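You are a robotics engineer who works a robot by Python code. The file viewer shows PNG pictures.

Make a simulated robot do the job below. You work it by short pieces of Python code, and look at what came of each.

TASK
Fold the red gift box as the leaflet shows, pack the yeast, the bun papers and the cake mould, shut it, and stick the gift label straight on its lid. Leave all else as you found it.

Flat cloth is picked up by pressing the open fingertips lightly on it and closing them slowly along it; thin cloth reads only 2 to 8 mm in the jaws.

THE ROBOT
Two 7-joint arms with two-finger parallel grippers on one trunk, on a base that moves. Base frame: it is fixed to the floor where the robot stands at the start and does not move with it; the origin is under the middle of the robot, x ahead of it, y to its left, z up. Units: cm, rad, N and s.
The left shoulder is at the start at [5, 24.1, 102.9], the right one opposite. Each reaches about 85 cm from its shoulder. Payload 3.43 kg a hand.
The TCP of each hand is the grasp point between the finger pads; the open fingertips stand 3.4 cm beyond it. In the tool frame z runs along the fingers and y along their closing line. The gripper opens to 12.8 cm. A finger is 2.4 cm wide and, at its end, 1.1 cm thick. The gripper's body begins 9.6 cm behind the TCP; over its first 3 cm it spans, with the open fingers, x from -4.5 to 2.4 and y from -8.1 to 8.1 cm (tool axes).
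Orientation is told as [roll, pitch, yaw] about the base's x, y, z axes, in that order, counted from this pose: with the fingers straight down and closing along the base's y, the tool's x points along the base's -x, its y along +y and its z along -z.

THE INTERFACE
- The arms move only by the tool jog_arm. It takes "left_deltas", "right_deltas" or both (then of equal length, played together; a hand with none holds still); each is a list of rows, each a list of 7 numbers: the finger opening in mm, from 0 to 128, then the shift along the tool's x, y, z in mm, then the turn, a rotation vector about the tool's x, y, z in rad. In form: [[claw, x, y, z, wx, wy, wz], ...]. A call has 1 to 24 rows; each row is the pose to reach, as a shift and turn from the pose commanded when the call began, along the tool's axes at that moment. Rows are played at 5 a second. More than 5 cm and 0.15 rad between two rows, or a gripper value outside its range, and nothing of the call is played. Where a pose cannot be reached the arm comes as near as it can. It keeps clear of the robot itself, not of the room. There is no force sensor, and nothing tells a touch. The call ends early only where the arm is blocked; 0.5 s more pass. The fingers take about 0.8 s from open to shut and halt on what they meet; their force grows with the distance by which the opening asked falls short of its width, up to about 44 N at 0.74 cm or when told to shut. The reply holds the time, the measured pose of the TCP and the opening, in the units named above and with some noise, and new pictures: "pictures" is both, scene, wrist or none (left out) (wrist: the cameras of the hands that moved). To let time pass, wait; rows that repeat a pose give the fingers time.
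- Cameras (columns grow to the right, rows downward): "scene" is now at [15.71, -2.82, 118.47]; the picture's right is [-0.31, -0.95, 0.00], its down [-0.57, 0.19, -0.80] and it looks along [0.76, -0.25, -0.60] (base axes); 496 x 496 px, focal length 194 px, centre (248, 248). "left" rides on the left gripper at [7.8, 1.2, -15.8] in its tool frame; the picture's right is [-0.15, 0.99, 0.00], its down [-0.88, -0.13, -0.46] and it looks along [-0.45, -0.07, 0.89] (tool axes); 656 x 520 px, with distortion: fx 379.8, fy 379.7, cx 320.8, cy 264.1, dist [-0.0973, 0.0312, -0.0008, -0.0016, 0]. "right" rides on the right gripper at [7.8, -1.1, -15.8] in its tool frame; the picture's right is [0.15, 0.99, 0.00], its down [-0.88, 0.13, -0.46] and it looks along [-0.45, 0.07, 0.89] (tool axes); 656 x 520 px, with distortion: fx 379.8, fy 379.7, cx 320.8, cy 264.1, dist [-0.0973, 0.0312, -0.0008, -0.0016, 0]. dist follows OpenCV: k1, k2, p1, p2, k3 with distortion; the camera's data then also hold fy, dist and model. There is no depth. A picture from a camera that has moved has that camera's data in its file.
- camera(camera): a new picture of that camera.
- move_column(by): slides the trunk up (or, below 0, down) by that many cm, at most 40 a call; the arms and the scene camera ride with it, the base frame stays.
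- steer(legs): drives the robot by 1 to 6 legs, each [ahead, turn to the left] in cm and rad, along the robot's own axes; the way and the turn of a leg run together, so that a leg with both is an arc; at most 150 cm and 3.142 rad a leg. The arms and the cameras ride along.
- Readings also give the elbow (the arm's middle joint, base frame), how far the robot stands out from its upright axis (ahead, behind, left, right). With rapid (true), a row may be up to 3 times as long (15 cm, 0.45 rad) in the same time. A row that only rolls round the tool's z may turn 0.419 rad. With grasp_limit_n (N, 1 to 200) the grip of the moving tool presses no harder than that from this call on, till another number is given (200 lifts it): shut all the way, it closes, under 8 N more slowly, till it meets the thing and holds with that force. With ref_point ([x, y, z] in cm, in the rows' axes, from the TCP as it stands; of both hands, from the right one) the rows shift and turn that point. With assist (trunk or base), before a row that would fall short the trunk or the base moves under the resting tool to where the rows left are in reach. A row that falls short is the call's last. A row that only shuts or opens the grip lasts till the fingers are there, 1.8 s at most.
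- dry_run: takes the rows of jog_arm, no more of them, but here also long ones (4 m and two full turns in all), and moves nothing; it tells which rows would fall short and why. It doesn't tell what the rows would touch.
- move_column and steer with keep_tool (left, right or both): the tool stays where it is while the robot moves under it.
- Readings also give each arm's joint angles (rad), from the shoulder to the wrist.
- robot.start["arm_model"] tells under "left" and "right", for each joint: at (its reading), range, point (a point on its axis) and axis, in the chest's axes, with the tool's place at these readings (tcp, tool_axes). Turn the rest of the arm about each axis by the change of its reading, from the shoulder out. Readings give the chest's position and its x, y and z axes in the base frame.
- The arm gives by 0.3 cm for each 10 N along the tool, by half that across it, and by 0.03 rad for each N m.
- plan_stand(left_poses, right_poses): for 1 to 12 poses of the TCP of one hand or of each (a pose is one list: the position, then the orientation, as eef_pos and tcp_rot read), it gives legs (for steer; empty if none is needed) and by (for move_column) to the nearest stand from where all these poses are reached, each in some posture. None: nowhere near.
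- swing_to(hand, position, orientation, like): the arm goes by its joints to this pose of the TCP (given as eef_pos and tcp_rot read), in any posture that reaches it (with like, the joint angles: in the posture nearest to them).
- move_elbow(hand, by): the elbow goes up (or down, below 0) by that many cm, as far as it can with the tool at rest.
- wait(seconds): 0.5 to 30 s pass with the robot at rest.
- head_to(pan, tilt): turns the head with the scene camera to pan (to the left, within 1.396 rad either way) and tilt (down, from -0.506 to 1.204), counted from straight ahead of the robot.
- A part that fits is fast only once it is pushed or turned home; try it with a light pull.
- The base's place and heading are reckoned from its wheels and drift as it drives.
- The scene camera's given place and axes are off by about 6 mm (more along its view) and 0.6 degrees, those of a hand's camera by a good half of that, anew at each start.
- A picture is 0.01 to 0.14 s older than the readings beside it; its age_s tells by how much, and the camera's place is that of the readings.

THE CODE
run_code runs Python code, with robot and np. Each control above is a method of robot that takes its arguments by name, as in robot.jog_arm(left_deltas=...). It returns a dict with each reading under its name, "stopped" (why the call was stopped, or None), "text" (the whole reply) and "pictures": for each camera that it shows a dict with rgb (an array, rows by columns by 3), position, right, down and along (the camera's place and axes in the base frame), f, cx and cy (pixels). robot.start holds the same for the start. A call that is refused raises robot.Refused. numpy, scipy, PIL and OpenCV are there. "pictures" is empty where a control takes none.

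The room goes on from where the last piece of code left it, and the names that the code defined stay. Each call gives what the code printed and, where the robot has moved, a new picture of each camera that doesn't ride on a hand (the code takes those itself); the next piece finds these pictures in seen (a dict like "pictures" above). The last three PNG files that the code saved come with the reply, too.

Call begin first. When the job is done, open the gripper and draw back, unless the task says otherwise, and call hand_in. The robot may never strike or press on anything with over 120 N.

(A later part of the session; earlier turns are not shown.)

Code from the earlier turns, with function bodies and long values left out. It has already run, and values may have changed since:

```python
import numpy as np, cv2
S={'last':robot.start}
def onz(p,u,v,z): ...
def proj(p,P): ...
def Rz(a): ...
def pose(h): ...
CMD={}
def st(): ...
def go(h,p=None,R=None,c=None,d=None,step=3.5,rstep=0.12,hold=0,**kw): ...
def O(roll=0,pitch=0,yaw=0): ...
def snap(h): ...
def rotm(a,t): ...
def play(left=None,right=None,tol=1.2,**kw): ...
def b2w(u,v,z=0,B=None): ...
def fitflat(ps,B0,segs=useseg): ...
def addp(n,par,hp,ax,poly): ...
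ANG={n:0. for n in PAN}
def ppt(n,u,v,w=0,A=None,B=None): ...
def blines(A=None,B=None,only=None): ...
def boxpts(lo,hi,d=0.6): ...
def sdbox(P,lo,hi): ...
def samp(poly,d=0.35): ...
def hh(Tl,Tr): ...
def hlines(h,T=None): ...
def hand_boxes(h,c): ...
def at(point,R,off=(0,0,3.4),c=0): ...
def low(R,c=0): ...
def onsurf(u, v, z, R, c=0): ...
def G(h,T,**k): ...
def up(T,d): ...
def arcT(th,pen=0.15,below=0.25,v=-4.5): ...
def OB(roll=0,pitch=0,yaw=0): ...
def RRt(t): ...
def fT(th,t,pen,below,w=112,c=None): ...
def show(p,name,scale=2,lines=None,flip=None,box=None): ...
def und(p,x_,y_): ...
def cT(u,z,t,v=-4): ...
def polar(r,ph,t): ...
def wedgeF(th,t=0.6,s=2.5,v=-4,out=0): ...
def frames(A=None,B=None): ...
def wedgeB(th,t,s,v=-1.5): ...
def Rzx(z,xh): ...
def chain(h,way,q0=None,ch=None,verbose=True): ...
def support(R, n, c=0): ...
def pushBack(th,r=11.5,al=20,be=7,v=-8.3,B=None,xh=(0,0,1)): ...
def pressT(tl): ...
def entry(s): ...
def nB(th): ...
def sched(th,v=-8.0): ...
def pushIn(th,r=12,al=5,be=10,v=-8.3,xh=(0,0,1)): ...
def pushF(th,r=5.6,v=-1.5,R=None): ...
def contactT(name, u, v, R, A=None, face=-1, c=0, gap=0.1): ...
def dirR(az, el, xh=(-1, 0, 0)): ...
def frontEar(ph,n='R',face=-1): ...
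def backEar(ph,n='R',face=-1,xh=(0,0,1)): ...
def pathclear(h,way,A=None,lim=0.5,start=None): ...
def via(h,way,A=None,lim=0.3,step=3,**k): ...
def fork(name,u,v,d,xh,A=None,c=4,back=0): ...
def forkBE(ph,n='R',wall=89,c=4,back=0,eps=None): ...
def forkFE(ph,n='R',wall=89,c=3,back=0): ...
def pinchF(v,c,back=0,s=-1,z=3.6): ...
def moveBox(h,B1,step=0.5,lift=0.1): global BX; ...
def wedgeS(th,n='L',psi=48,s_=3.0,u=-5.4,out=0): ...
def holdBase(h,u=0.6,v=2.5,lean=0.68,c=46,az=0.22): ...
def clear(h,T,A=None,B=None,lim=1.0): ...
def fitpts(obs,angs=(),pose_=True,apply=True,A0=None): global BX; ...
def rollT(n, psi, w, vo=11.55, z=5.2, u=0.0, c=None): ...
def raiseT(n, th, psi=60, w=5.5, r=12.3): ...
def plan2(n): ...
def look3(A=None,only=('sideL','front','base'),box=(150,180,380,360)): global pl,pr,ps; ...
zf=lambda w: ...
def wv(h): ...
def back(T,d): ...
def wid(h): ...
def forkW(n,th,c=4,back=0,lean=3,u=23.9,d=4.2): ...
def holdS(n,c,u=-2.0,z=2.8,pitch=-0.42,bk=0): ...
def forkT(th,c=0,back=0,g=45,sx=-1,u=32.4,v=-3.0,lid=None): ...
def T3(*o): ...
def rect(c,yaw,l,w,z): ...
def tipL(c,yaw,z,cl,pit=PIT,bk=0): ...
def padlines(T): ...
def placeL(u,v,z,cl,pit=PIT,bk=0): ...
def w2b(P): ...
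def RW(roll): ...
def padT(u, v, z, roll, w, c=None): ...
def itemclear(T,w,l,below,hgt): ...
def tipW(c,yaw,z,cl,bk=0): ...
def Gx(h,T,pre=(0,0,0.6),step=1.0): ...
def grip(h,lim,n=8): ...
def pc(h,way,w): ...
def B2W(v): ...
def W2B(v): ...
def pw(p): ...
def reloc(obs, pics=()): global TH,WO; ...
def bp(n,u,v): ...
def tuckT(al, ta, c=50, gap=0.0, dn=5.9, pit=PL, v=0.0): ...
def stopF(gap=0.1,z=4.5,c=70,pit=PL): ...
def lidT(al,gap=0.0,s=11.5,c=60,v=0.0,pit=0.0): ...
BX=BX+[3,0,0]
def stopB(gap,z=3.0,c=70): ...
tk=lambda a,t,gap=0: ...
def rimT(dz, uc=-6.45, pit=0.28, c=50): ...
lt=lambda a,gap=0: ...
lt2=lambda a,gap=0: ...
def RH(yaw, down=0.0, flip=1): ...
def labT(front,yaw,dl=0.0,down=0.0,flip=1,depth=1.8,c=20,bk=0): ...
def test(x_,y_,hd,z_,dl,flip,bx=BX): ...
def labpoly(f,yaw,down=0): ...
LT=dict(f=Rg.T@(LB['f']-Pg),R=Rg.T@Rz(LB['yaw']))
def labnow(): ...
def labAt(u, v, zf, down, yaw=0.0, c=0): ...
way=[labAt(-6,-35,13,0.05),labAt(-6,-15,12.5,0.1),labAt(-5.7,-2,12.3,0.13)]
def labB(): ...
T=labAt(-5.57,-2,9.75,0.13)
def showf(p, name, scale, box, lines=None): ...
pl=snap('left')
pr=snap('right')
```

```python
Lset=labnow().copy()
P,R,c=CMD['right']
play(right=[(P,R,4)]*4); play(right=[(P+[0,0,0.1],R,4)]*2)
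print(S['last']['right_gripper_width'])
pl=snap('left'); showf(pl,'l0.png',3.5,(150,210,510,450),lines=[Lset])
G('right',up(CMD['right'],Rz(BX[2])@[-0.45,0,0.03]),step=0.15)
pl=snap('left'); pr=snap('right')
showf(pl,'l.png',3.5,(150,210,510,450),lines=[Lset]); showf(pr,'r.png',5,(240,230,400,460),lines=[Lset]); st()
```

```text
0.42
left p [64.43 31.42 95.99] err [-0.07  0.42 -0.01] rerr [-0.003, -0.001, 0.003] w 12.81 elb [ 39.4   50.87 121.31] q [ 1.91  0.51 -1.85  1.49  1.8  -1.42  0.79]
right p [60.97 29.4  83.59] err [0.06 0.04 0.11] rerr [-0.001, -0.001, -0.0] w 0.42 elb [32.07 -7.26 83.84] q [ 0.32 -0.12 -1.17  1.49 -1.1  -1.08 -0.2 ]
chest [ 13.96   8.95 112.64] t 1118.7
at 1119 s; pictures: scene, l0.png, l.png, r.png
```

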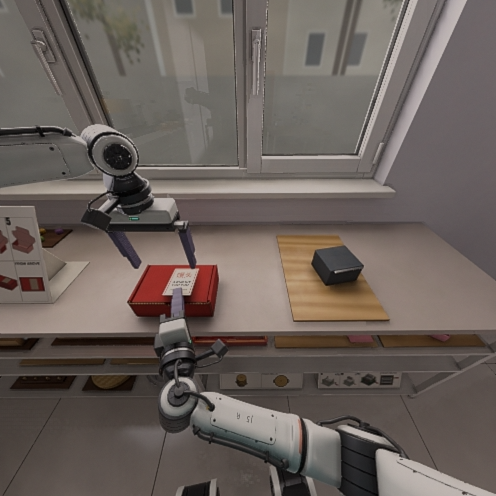

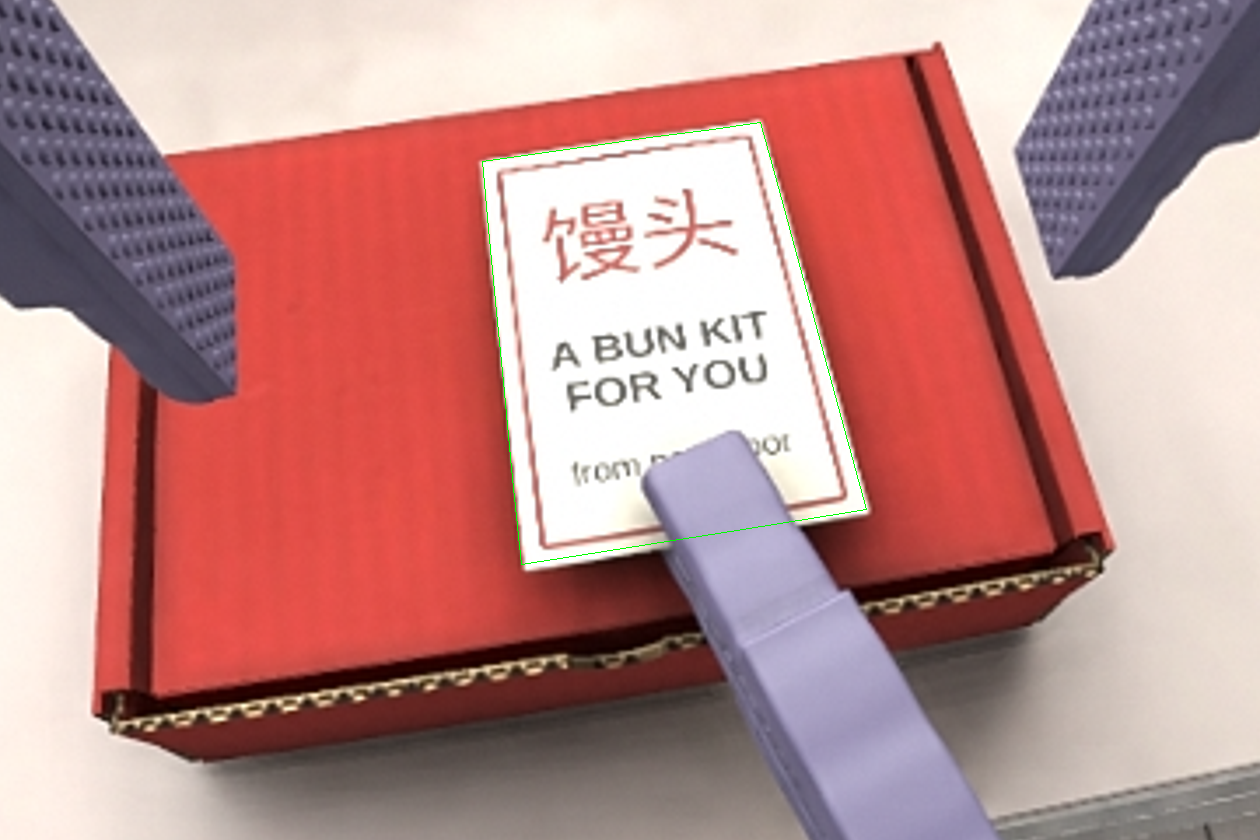

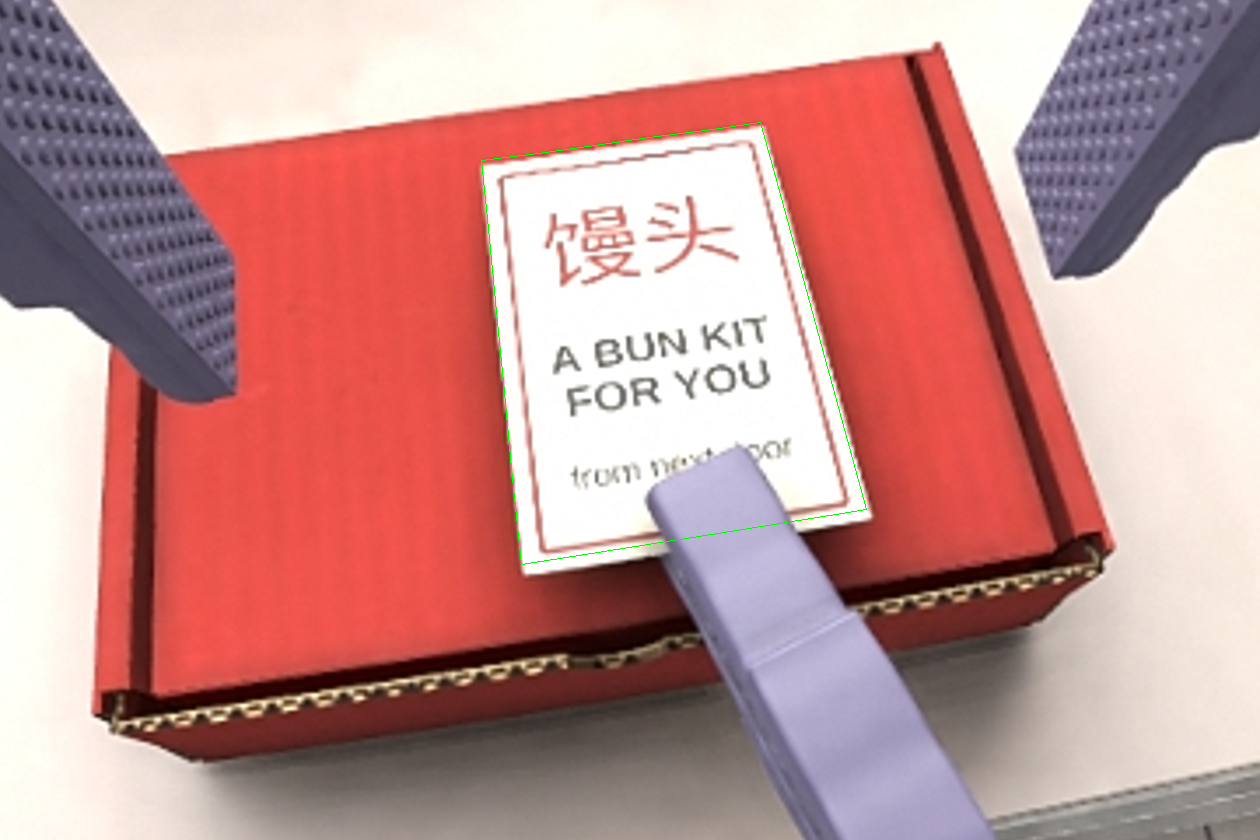

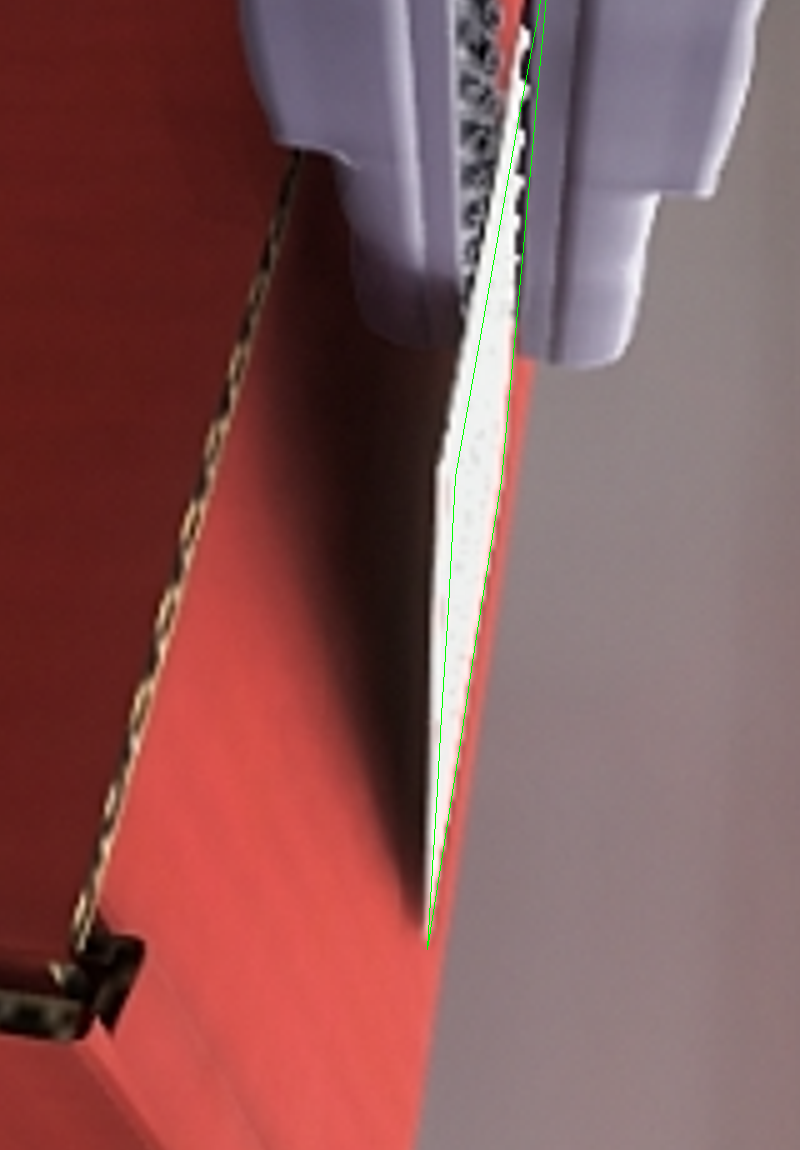

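```python
import inspect
print(st())
print(CMD)
print(Lset, BX, ANG)
```

```text
left p [64.43 31.42 95.99] err [-0.07  0.42 -0.01] rerr [-0.003, -0.001, 0.003] w 12.81 elb [ 39.4   50.87 121.31] q [ 1.91  0.51 -1.85  1.49  1.8  -1.42  0.79]
right p [60.97 29.4  83.59] err [0.06 0.04 0.11] rerr [-0.001, -0.001, -0.0] w 0.42 elb [32.07 -7.26 83.84] q [ 0.32 -0.12 -1.17  1.49 -1.1  -1.08 -0.2 ]
chest [ 13.96   8.95 112.64] t 1118.7
None
{'left': [array([64.5, 31. , 96. ]), array([[-1. ,  0. ,  0.1],
       [-0. ,  1. , -0. ],
       [-0.1,  0. , -1. ]]), np.float64(128.0)], 'right': [array([60.91, 29.36, 83.48]), array([[ 0.3 , -0.13,  0.94],
       [-0.95, -0.  ,  0.31],
       [-0.04, -0.99, -0.12]]), np.float64(4.0)]}
[[63.03 34.24 83.19]
 [74.39 34.36 81.71]
 [74.47 26.76 81.72]
 [63.11 26.64 83.2 ]
 [63.03 34.24 83.19]] [68.7  32.44  0.01] {'base': 0.0, 'front': 86.80787737297162, 'back': 89.15380666328056, 'lid': 92.0, 'tuck': 88.0, 'feL': 89.52035421349454, 'beL': 89.9069700631746, 'wingL': 91.98413697877024, 'sideL': 90, 'stripL': 90, 'innerL': 90, 'feR': 90, 'beR': 90, 'wingR': 90.63390317962873, 'sideR': 90, 'stripR': 90, 'innerR': 90, 'tilt': 0}
at 1119 s; pictures: none, as the robot has not moved
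```

```python
pl=snap('left'); pr=snap('right')
showf(pl,'l.png',3.5,(150,210,510,450),lines=[Lset])
showf(pr,'r.png',5,(240,230,400,460))
show(pl,'l_full.png',1.5)
```

```text
at 1120 s; pictures: scene, l.png, r.png, l_full.png
```

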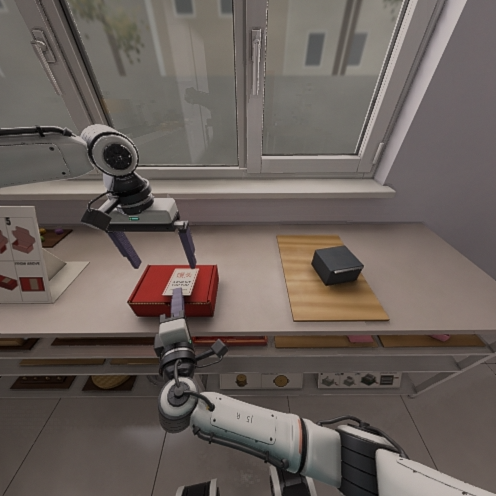

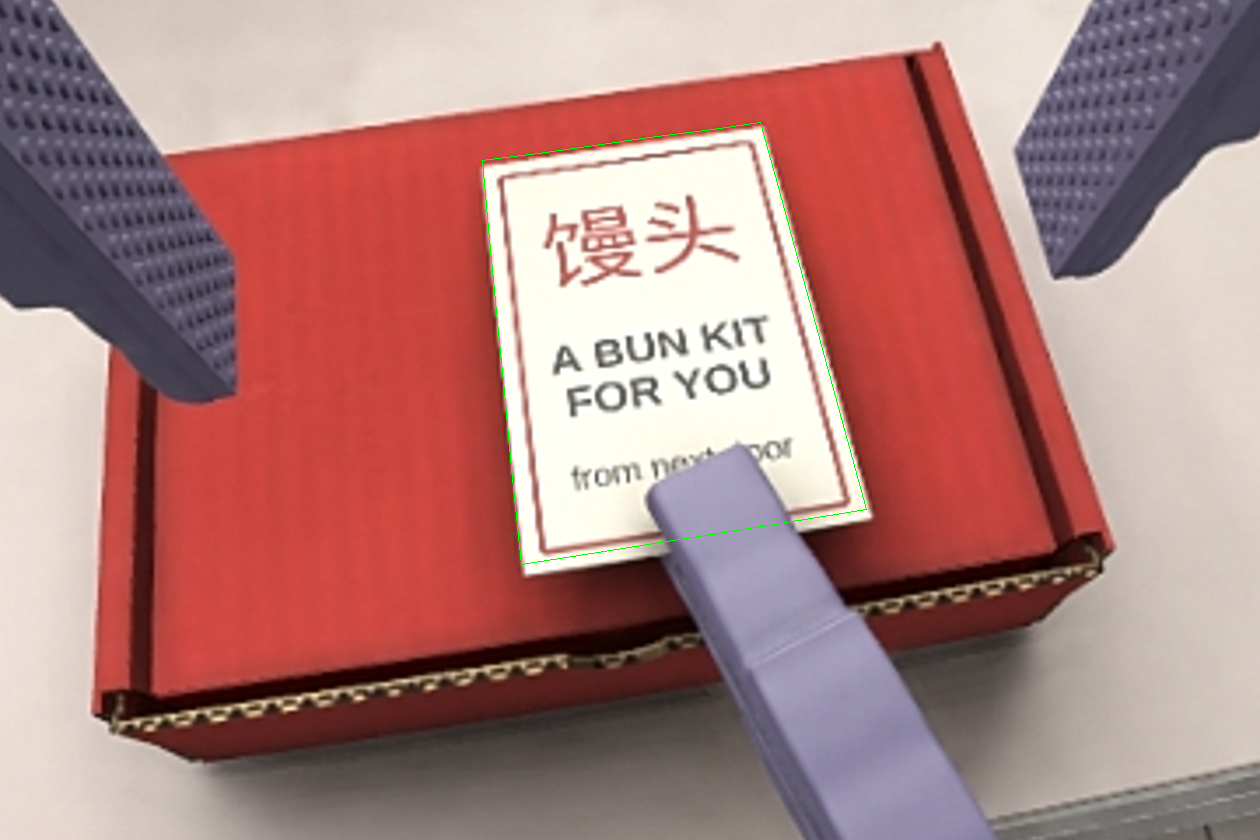

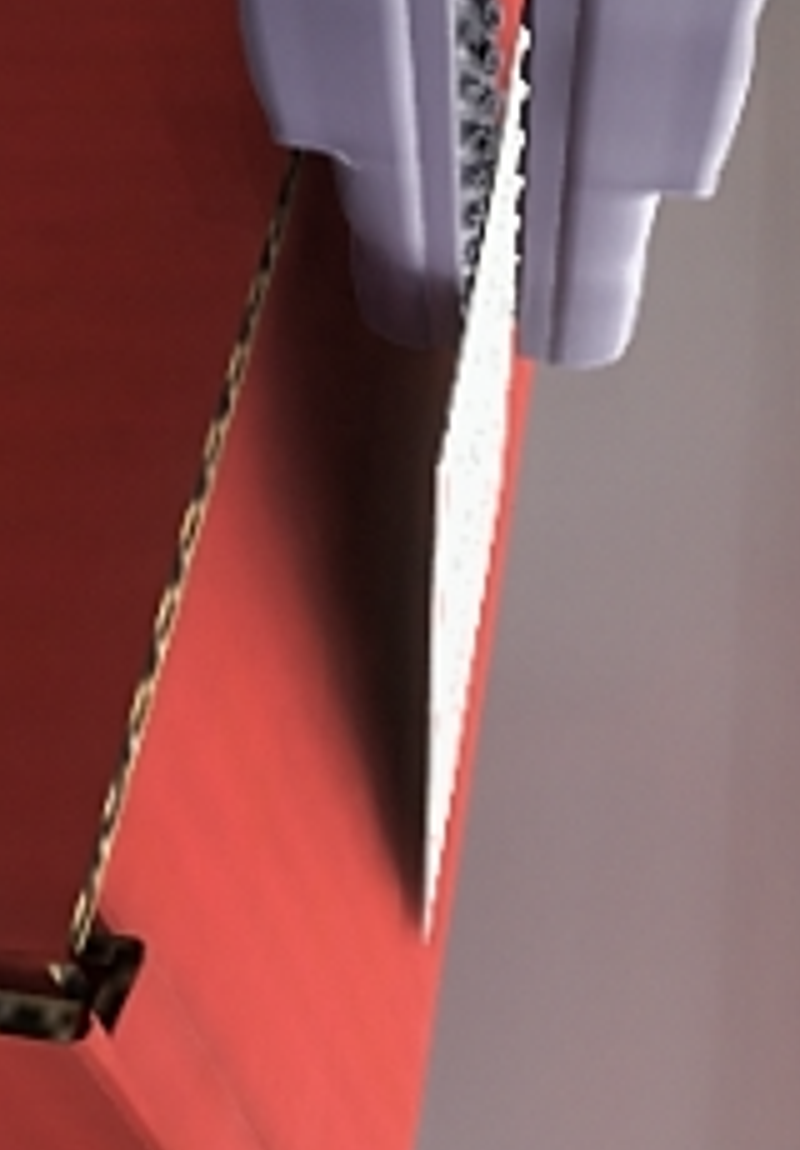

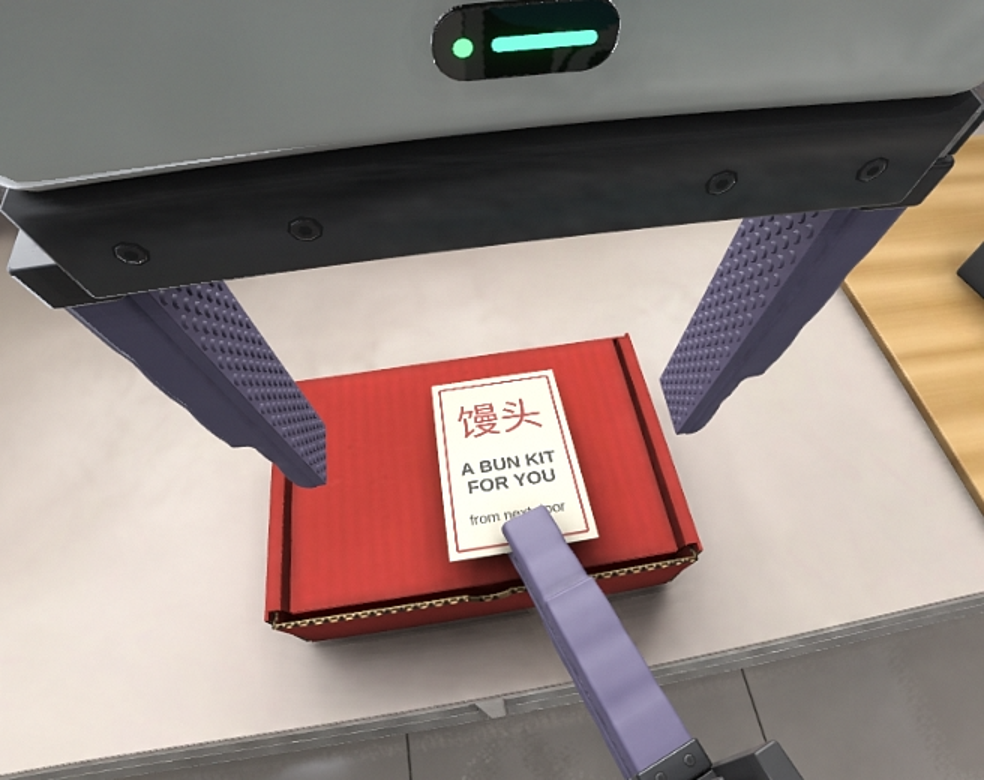

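```python
def labcorners(p,guess,win=7):
    # label outline from the bright plate on the red lid: fit the four edges
    g=p['rgb'][...,1].astype(float)
    from scipy.ndimage import map_coordinates
    uv=proj(p,np.array(guess[:4],float)); Ls=[]
    c=uv.mean(0)
    for i in range(4):
        a,b=uv[i],uv[(i+1)%4]; d=(b-a)/np.linalg.norm(b-a); n=np.array([-d[1],d[0]])
        if n@(a-c)<0: n=-n
        pts=[]
        for t in np.linspace(0.08,0.92,40):
            s=np.linspace(win,-win,8*win+1); P=a+(b-a)*t+s[:,None]*n
            v=map_coordinates(g,[P[:,1],P[:,0]],order=1); r=map_coordinates(p['rgb'][...,2].astype(float),[P[:,1],P[:,0]],order=1)
            if r[0]>110 or v.max()<200: continue
            th=(v[:4].mean()+v.max())/2; k=np.argmax(v>th)
            if k==0: continue
            f=(th-v[k-1])/(v[k]-v[k-1]); pts.append(P[k-1]+(P[k]-P[k-1])*f)
        pts=np.array(pts)
        for _ in range(3):
            m=pts.mean(0); dd=np.linalg.svd(pts-m)[2][0]; nn=np.array([-dd[1],dd[0]]); e=np.abs((pts-m)@nn); pts=pts[e<max(0.4,2*np.median(e))]
        Ls.append((m,dd))
    C=[]
    for i in range(4):
        (m1,d1),(m2,d2)=Ls[i-1],Ls[i]; t=np.linalg.solve(np.c_[d1,-d2],m2-m1); C.append(m1+d1*t[0])
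    return np.array(C)
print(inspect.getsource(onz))
C0=labcorners(pl,Lset); print(C0)
print([np.round(w2b(onz(pl,C0[i],Lset[i][2])),2) for i in range(4)])
```

```text
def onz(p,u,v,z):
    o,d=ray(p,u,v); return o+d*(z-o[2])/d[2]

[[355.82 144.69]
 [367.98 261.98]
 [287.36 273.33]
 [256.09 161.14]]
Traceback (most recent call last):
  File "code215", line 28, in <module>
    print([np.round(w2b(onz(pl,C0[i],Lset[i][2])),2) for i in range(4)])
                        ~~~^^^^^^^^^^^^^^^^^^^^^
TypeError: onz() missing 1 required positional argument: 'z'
at 1120 s; pictures: none, as the robot has not moved
```

```python
def labm(p,guess=None,zs=None):
    guess=Lset if guess is None else guess
    C=labcorners(p,guess); zs=[g[2] for g in guess[:4]] if zs is None else zs
    P=np.array([w2b(onz(p,C[i,0],C[i,1],zs[i])) for i in range(4)])
    d=(P[1]+P[2]-P[0]-P[3])/2; e=(P[0]+P[1]-P[2]-P[3])/2
    print('corners',np.round(P[:,:2],2).tolist(),'centre',np.round(P.mean(0),2),'yaw long',round(np.degrees(np.arctan2(d[1],d[0])),2),'yaw short',round(np.degrees(np.arctan2(-e[0],e[1])),2),'size',np.round([np.linalg.norm(d),np.linalg.norm(e)],2))
    return P
P0=labm(pl); p0=pose('right')[0].copy()
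T=tuple(CMD['right']); G('right',up(T,Rz(BX[2])@np.array([-0.4,0,0])),step=0.4)
pl=snap('left'); pr=snap('right'); P1=labm(pl); print('hand moved',pose('right')[0]-p0)
showf(pl,'l.png',3.5,(150,210,510,450),lines=[Lset])
showf(pr,'r.png',5,(240,230,400,460))
```

```text
corners [[-5.94, 1.83], [5.52, 1.88], [5.55, -5.81], [-5.89, -5.83]] centre [-0.19 -1.98  8.45] yaw long 0.18 yaw short 0.3 size [11.55  7.68]
corners [[-6.1, 1.86], [5.37, 1.87], [5.37, -5.85], [-6.1, -5.8]] centre [-0.36 -1.98  8.45] yaw long -0.1 yaw short -0.0 size [11.57  7.69]
hand moved [-0.35 -0.06 -0.07]
at 1122 s; pictures: scene, l.png, r.png
```

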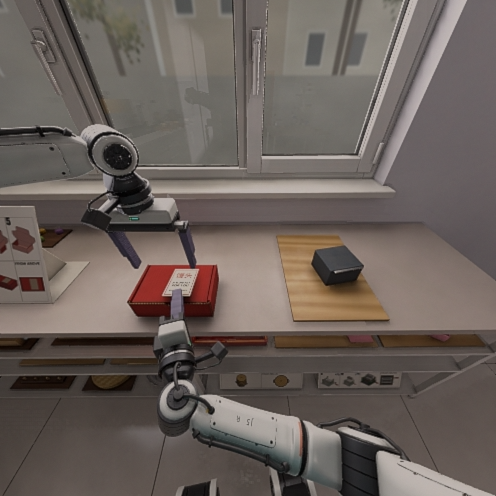

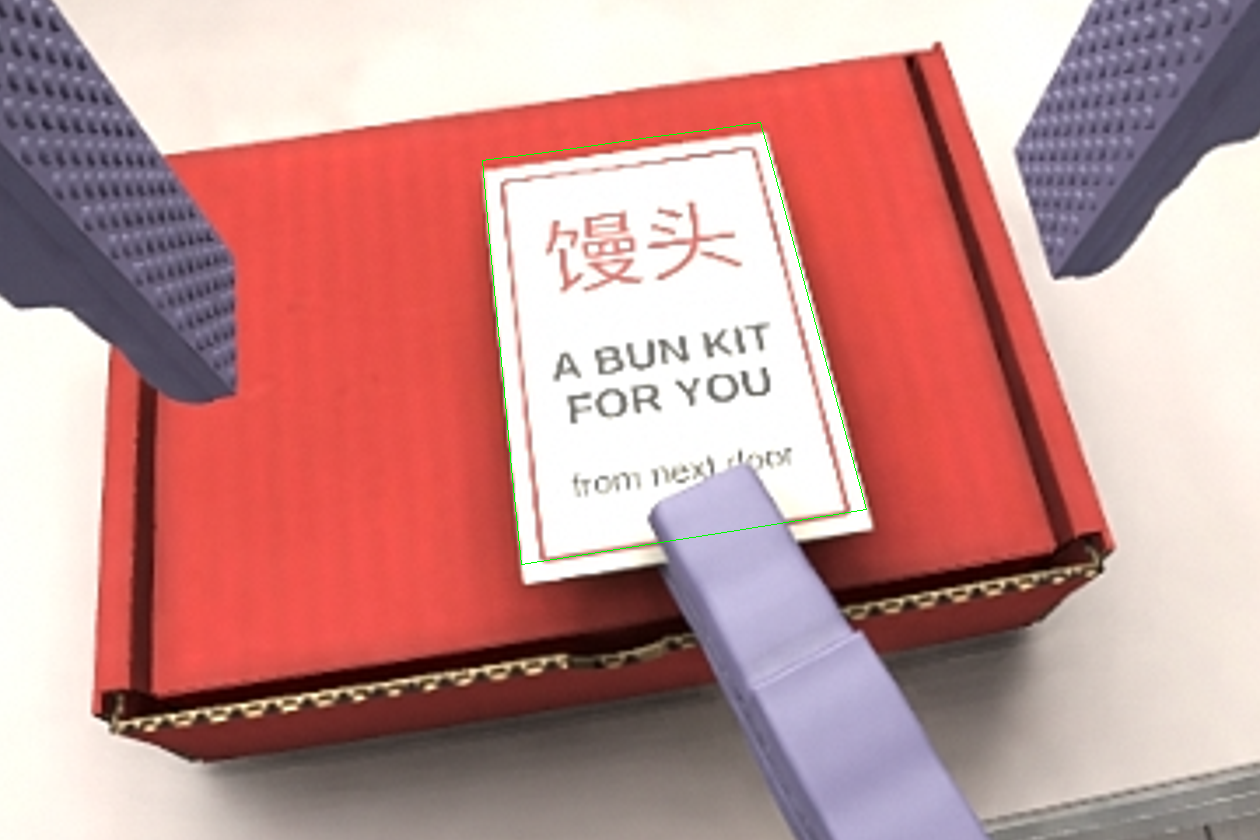

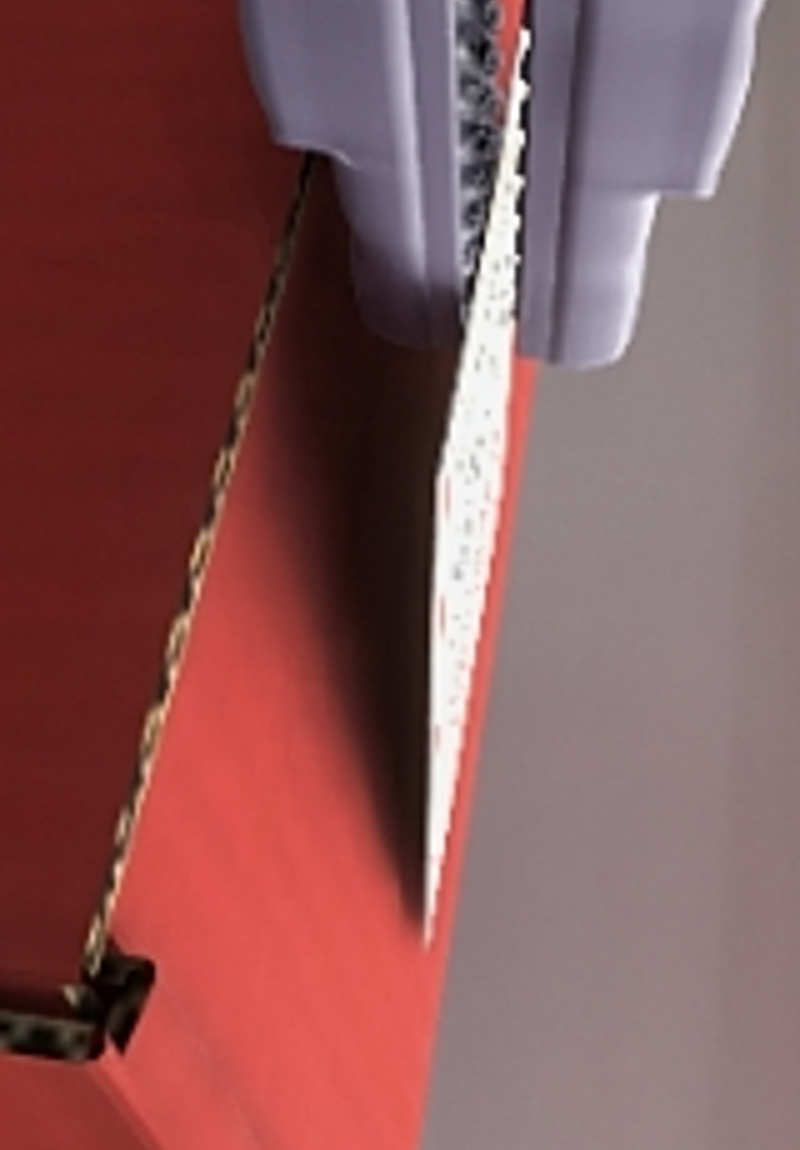

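```python
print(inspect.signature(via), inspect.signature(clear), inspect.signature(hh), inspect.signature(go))
P,R=pose('right')
for s in (3.4,2,0,-2): print(s, np.round(w2b(P+R@np.array([0,0,s])),2))
def fence(uface,v,z,c=44,yaw=0.0):
    R=OB(0,0,yaw); return at(b2w(uface-1.2,v,z),R,c=c)
Tf=fence(-6.7,-2.8,12.8)
print('hh',hh(Tf,tuple(CMD['right'])), hh(fence(-6.7,-2.8,8.1),tuple(CMD['right'])))
G('left',(CMD['left'][0],CMD['left'][1],44))
robot.wait(seconds=1.0)
print(Gx('left',Tf,pre=(0,0,0.6),step=1.0)); st()
pl=snap('left'); pr=snap('right')
show(pl,'l.png',2,lines=[Lset])
show(pr,'r.png',2)
```

```text
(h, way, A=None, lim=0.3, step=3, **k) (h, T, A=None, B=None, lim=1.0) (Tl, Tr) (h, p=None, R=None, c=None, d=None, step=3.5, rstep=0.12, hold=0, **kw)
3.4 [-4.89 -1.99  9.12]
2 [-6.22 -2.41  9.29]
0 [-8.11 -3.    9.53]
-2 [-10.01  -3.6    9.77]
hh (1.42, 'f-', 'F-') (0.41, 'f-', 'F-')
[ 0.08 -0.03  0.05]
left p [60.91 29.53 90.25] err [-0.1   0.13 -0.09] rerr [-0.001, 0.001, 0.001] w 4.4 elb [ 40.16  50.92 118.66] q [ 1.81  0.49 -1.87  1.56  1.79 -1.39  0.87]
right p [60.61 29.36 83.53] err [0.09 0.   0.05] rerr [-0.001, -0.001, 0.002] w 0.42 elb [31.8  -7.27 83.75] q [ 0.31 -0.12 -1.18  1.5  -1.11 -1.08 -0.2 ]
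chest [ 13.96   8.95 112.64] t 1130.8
at 1132 s; pictures: scene, l.png, r.png
```

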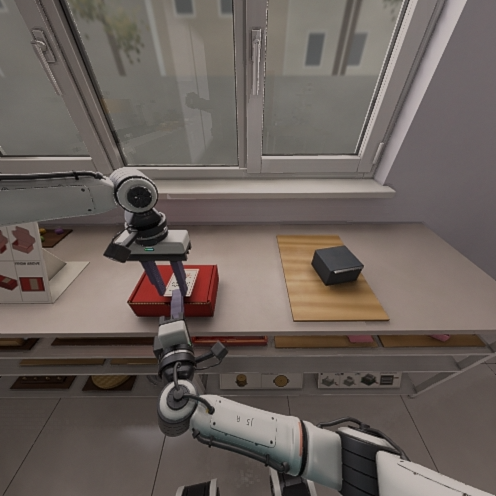

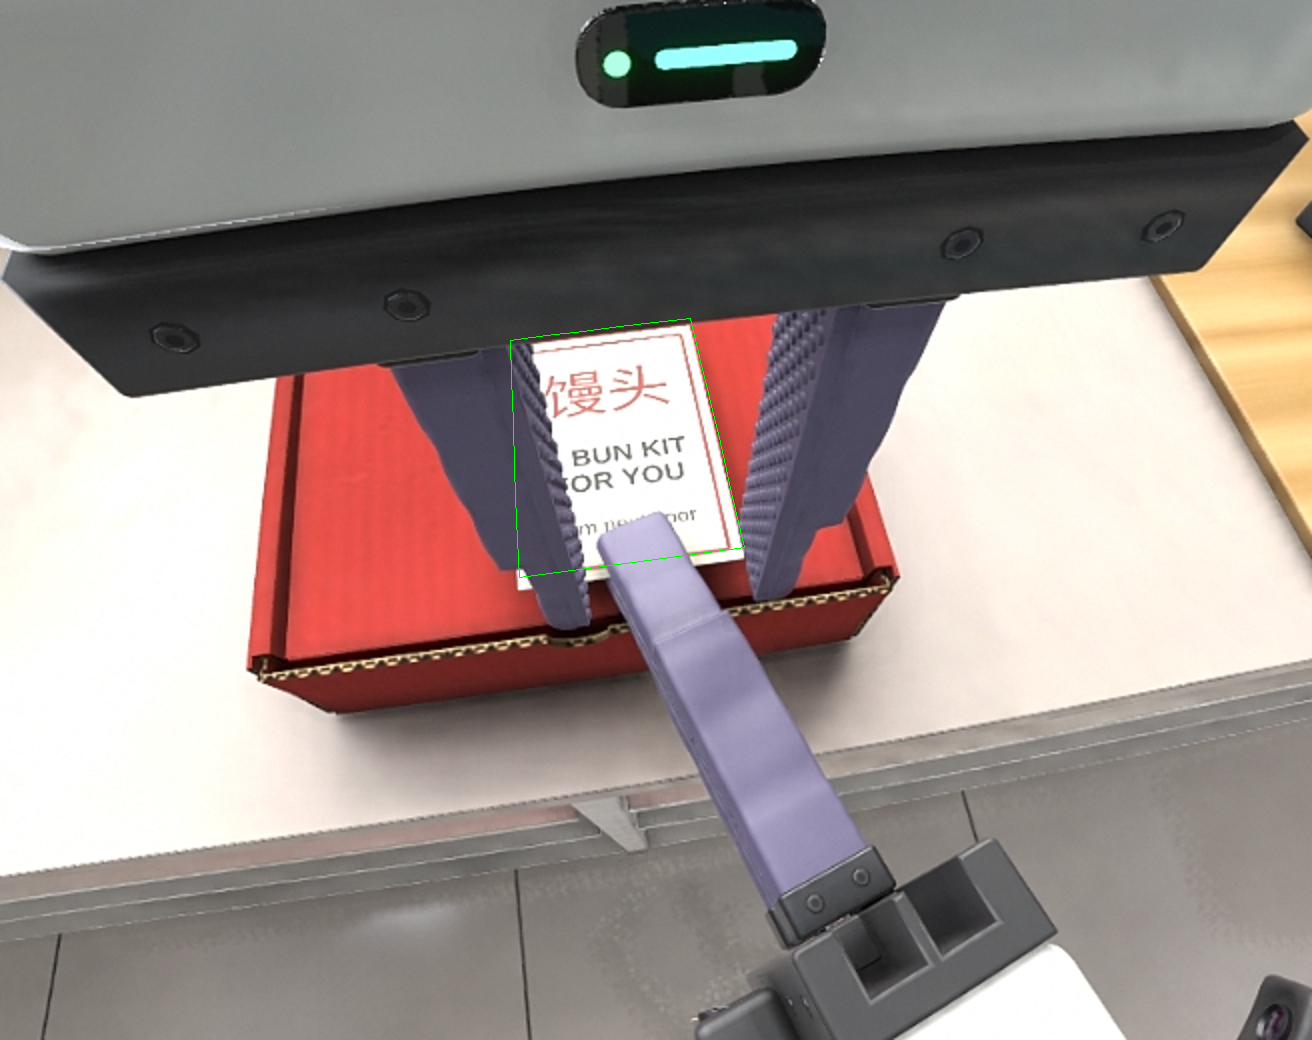

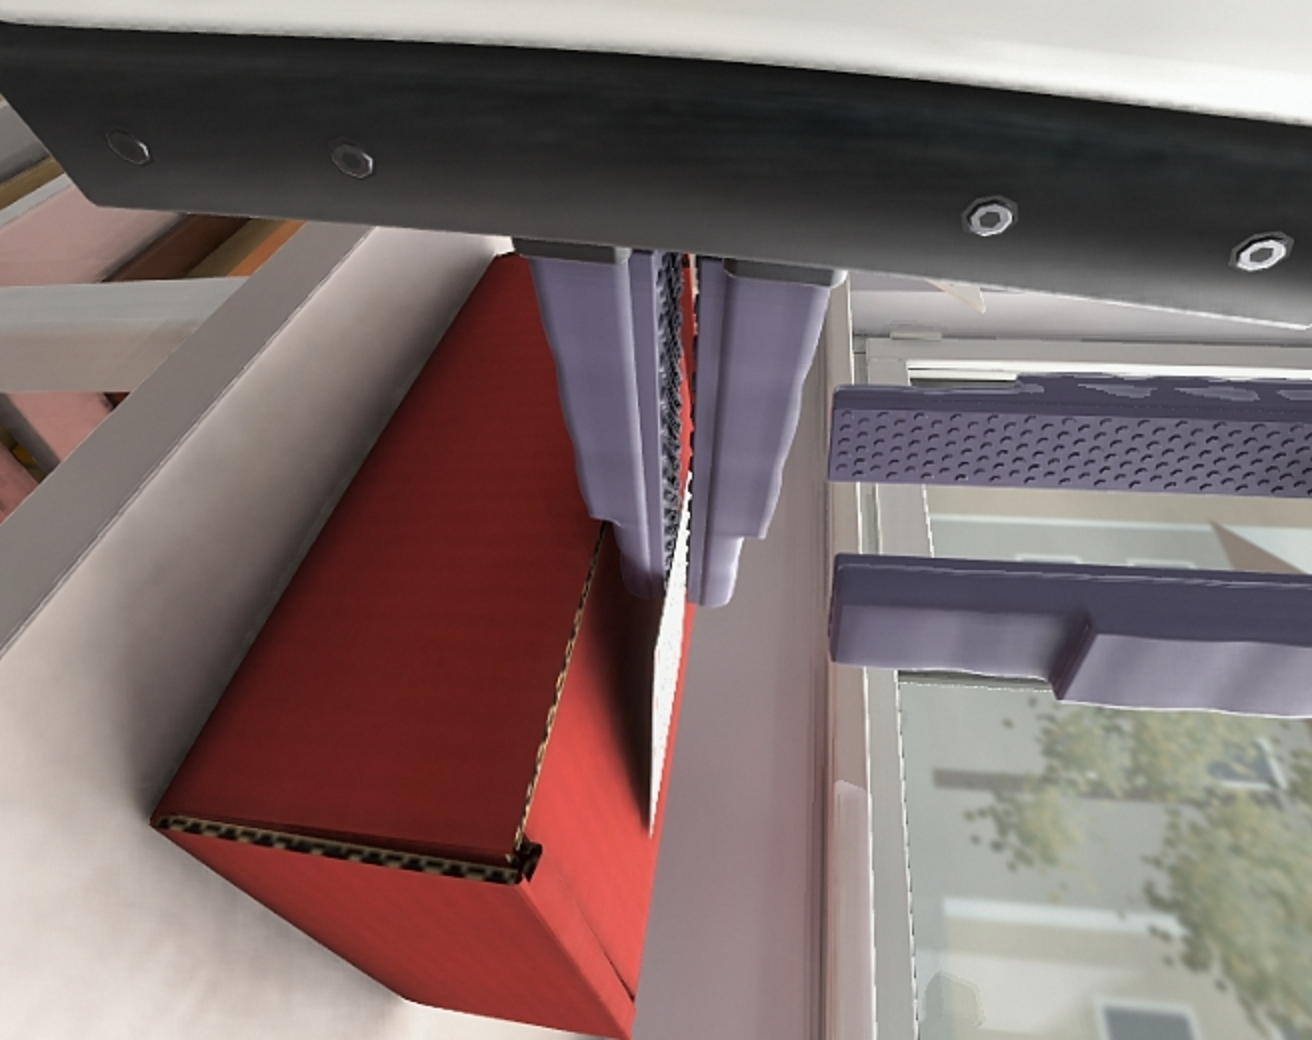

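```python
G('left',up(tuple(CMD['left']),-2.7),step=0.7)
P,R=pose('left'); print('tip',np.round(w2b(P+R@np.array([0,0,3.4])),2))
pl=snap('left'); pr=snap('right')
showf(pl,'l.png',4,(200,190,480,400),lines=[Lset])
showf(pr,'r.png',4,(240,170,480,440))
```

```text
tip [-7.77 -2.8  10.02]
at 1134 s; pictures: scene, l.png, r.png
```

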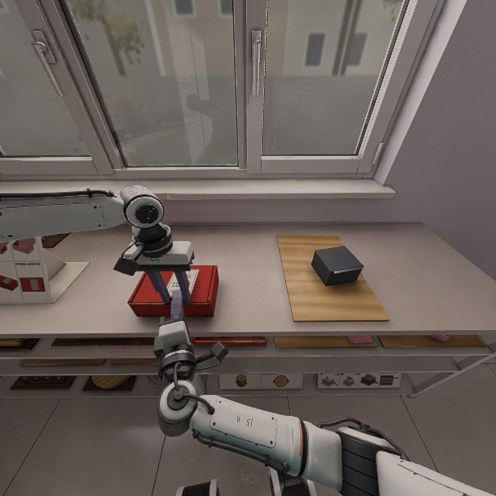

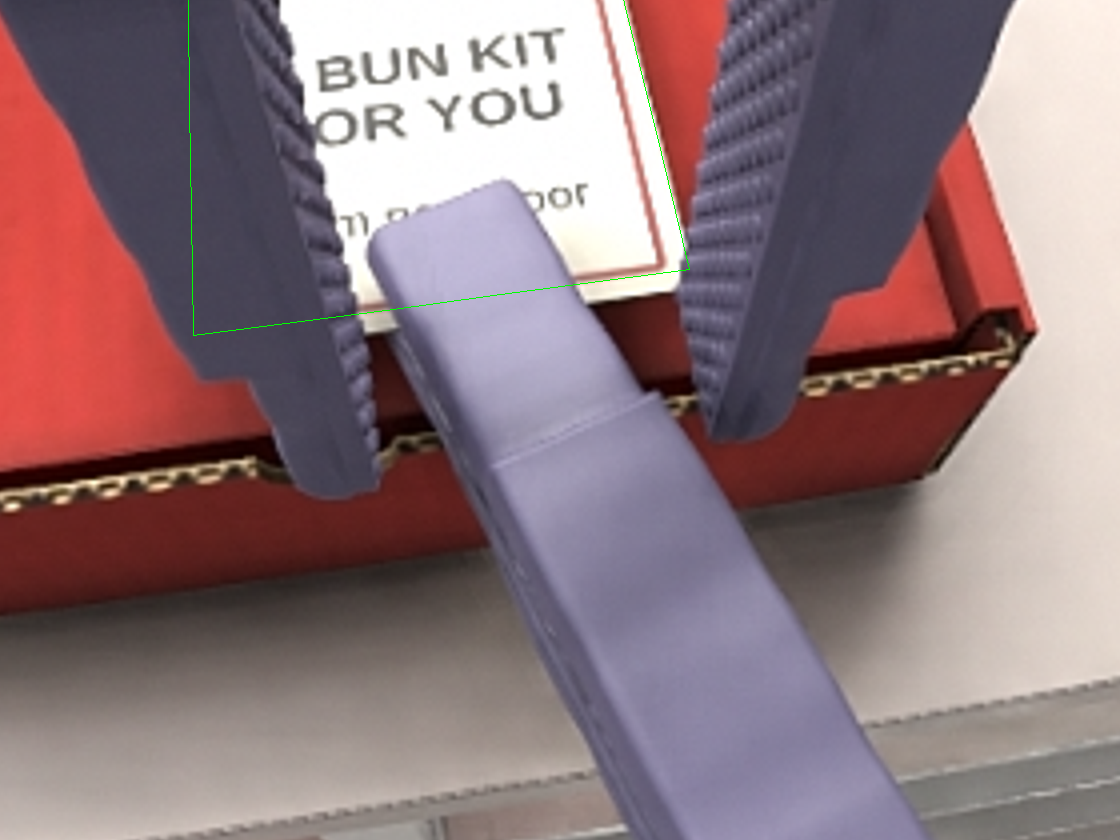

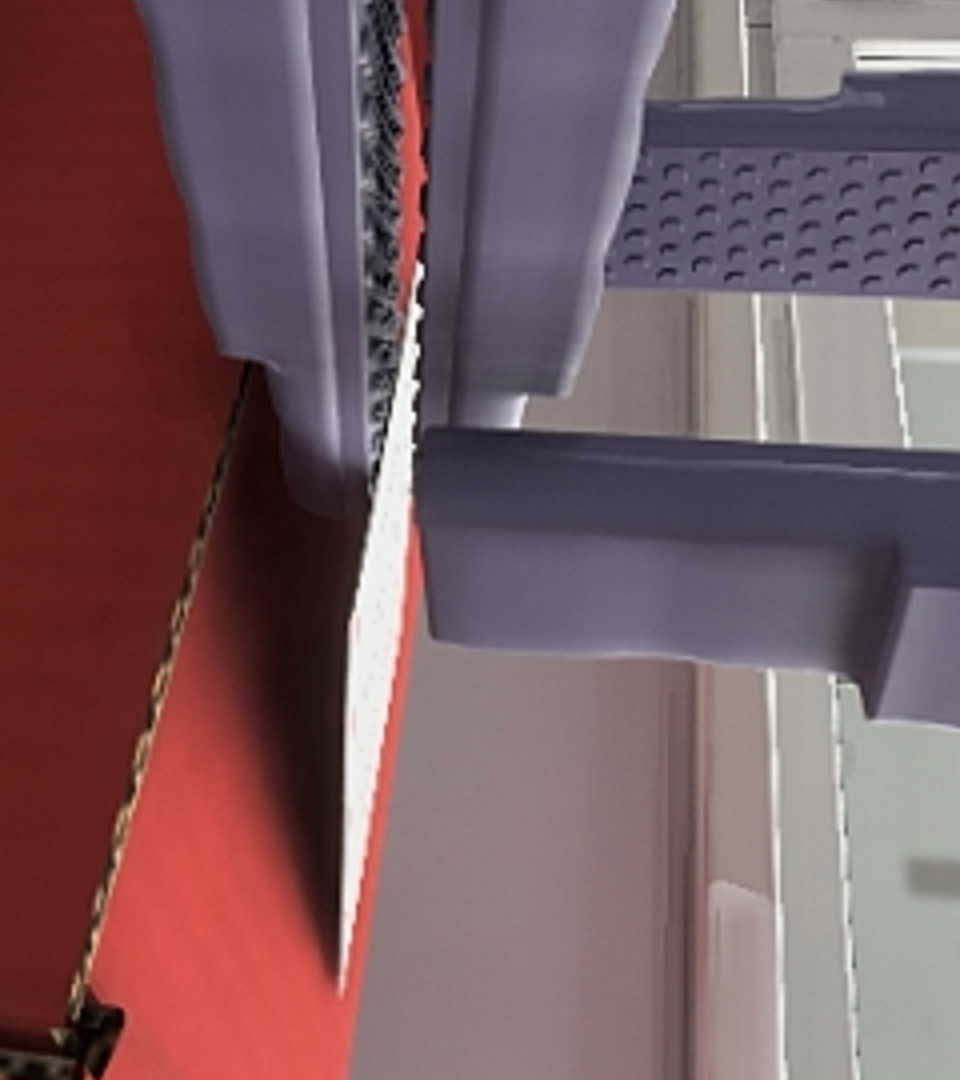

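```python
def ltip():
    P,R=pose('left'); return np.round(w2b(P+R@np.array([0,0,3.4])),2)
G('left',up(tuple(CMD['left']),(-0.1,0.08,-1.75)),step=0.5)
print('tip',ltip())
pl=snap('left'); pr=snap('right')
showf(pl,'l.png',4,(200,190,480,400),lines=[Lset])
showf(pr,'r.png',4,(240,170,480,440))
```

```text
tip [-7.93 -2.88  8.15]
at 1137 s; pictures: scene, l.png, r.png
```

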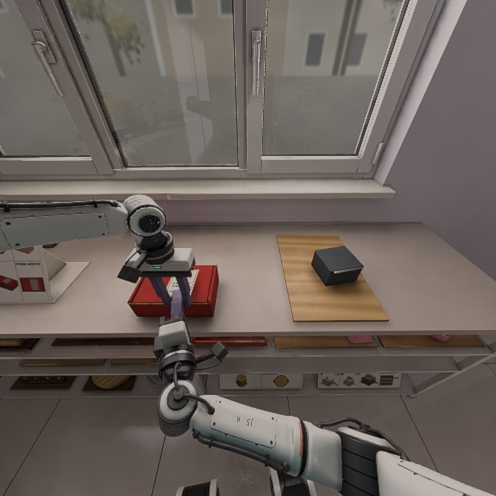

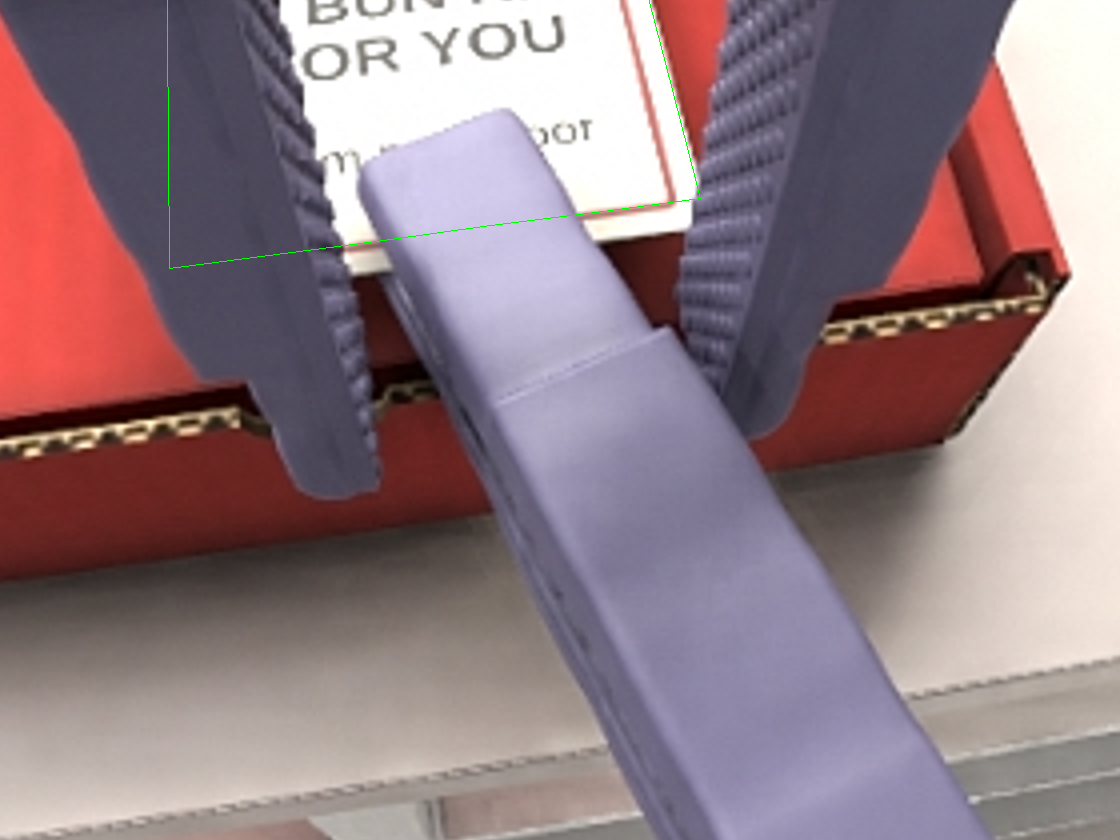

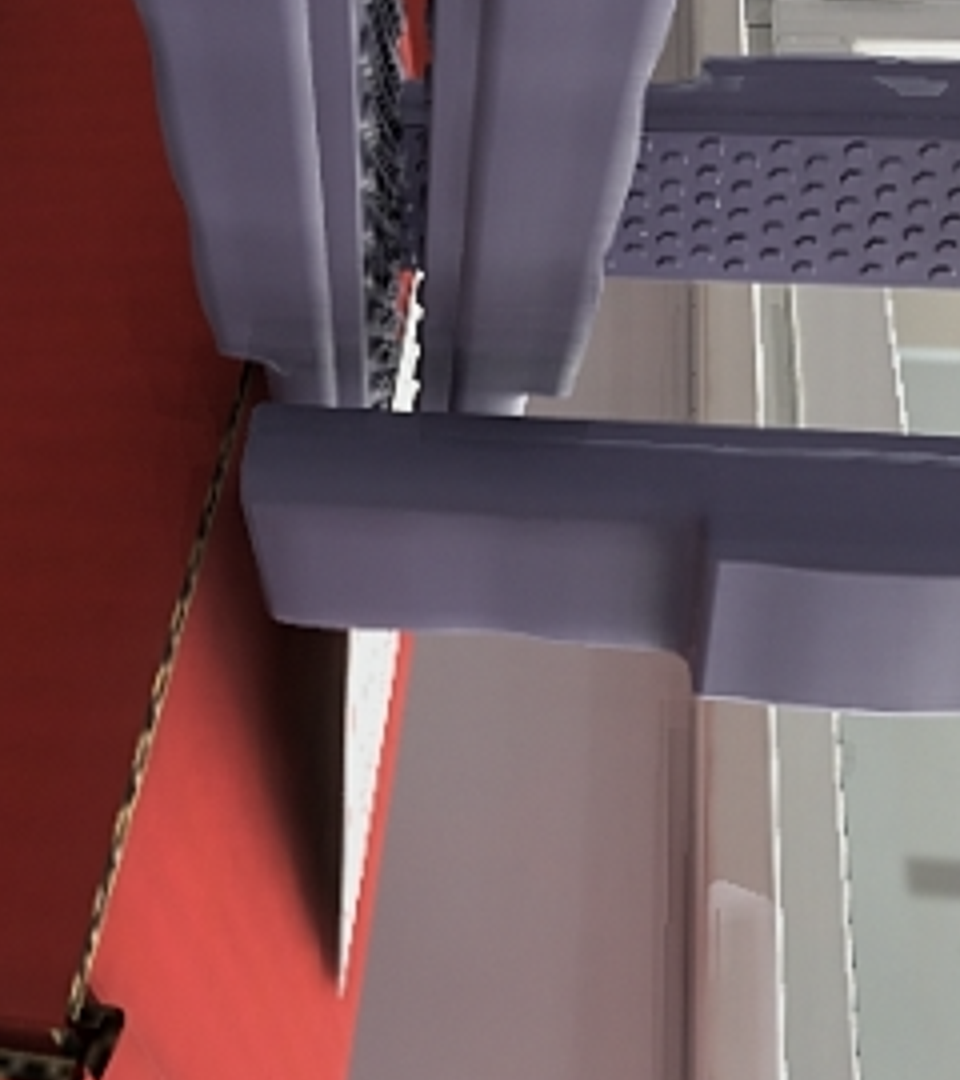

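```python
G('left',up(tuple(CMD['left']),(0.4,0.28,0.05)),step=0.3); print('tip',ltip())
G('left',up(tuple(CMD['left']),(0.55,0.0,0.0)),step=0.15); print('tip',ltip())
pl=snap('left'); pr=snap('right')
showf(pl,'l.png',4,(200,130,480,400),lines=[Lset])
showf(pr,'r.png',4,(240,170,480,440))
```

```text
tip [-7.48 -2.7   8.47]
tip [-6.96 -2.43  8.61]
at 1140 s; pictures: scene, l.png, r.png
```

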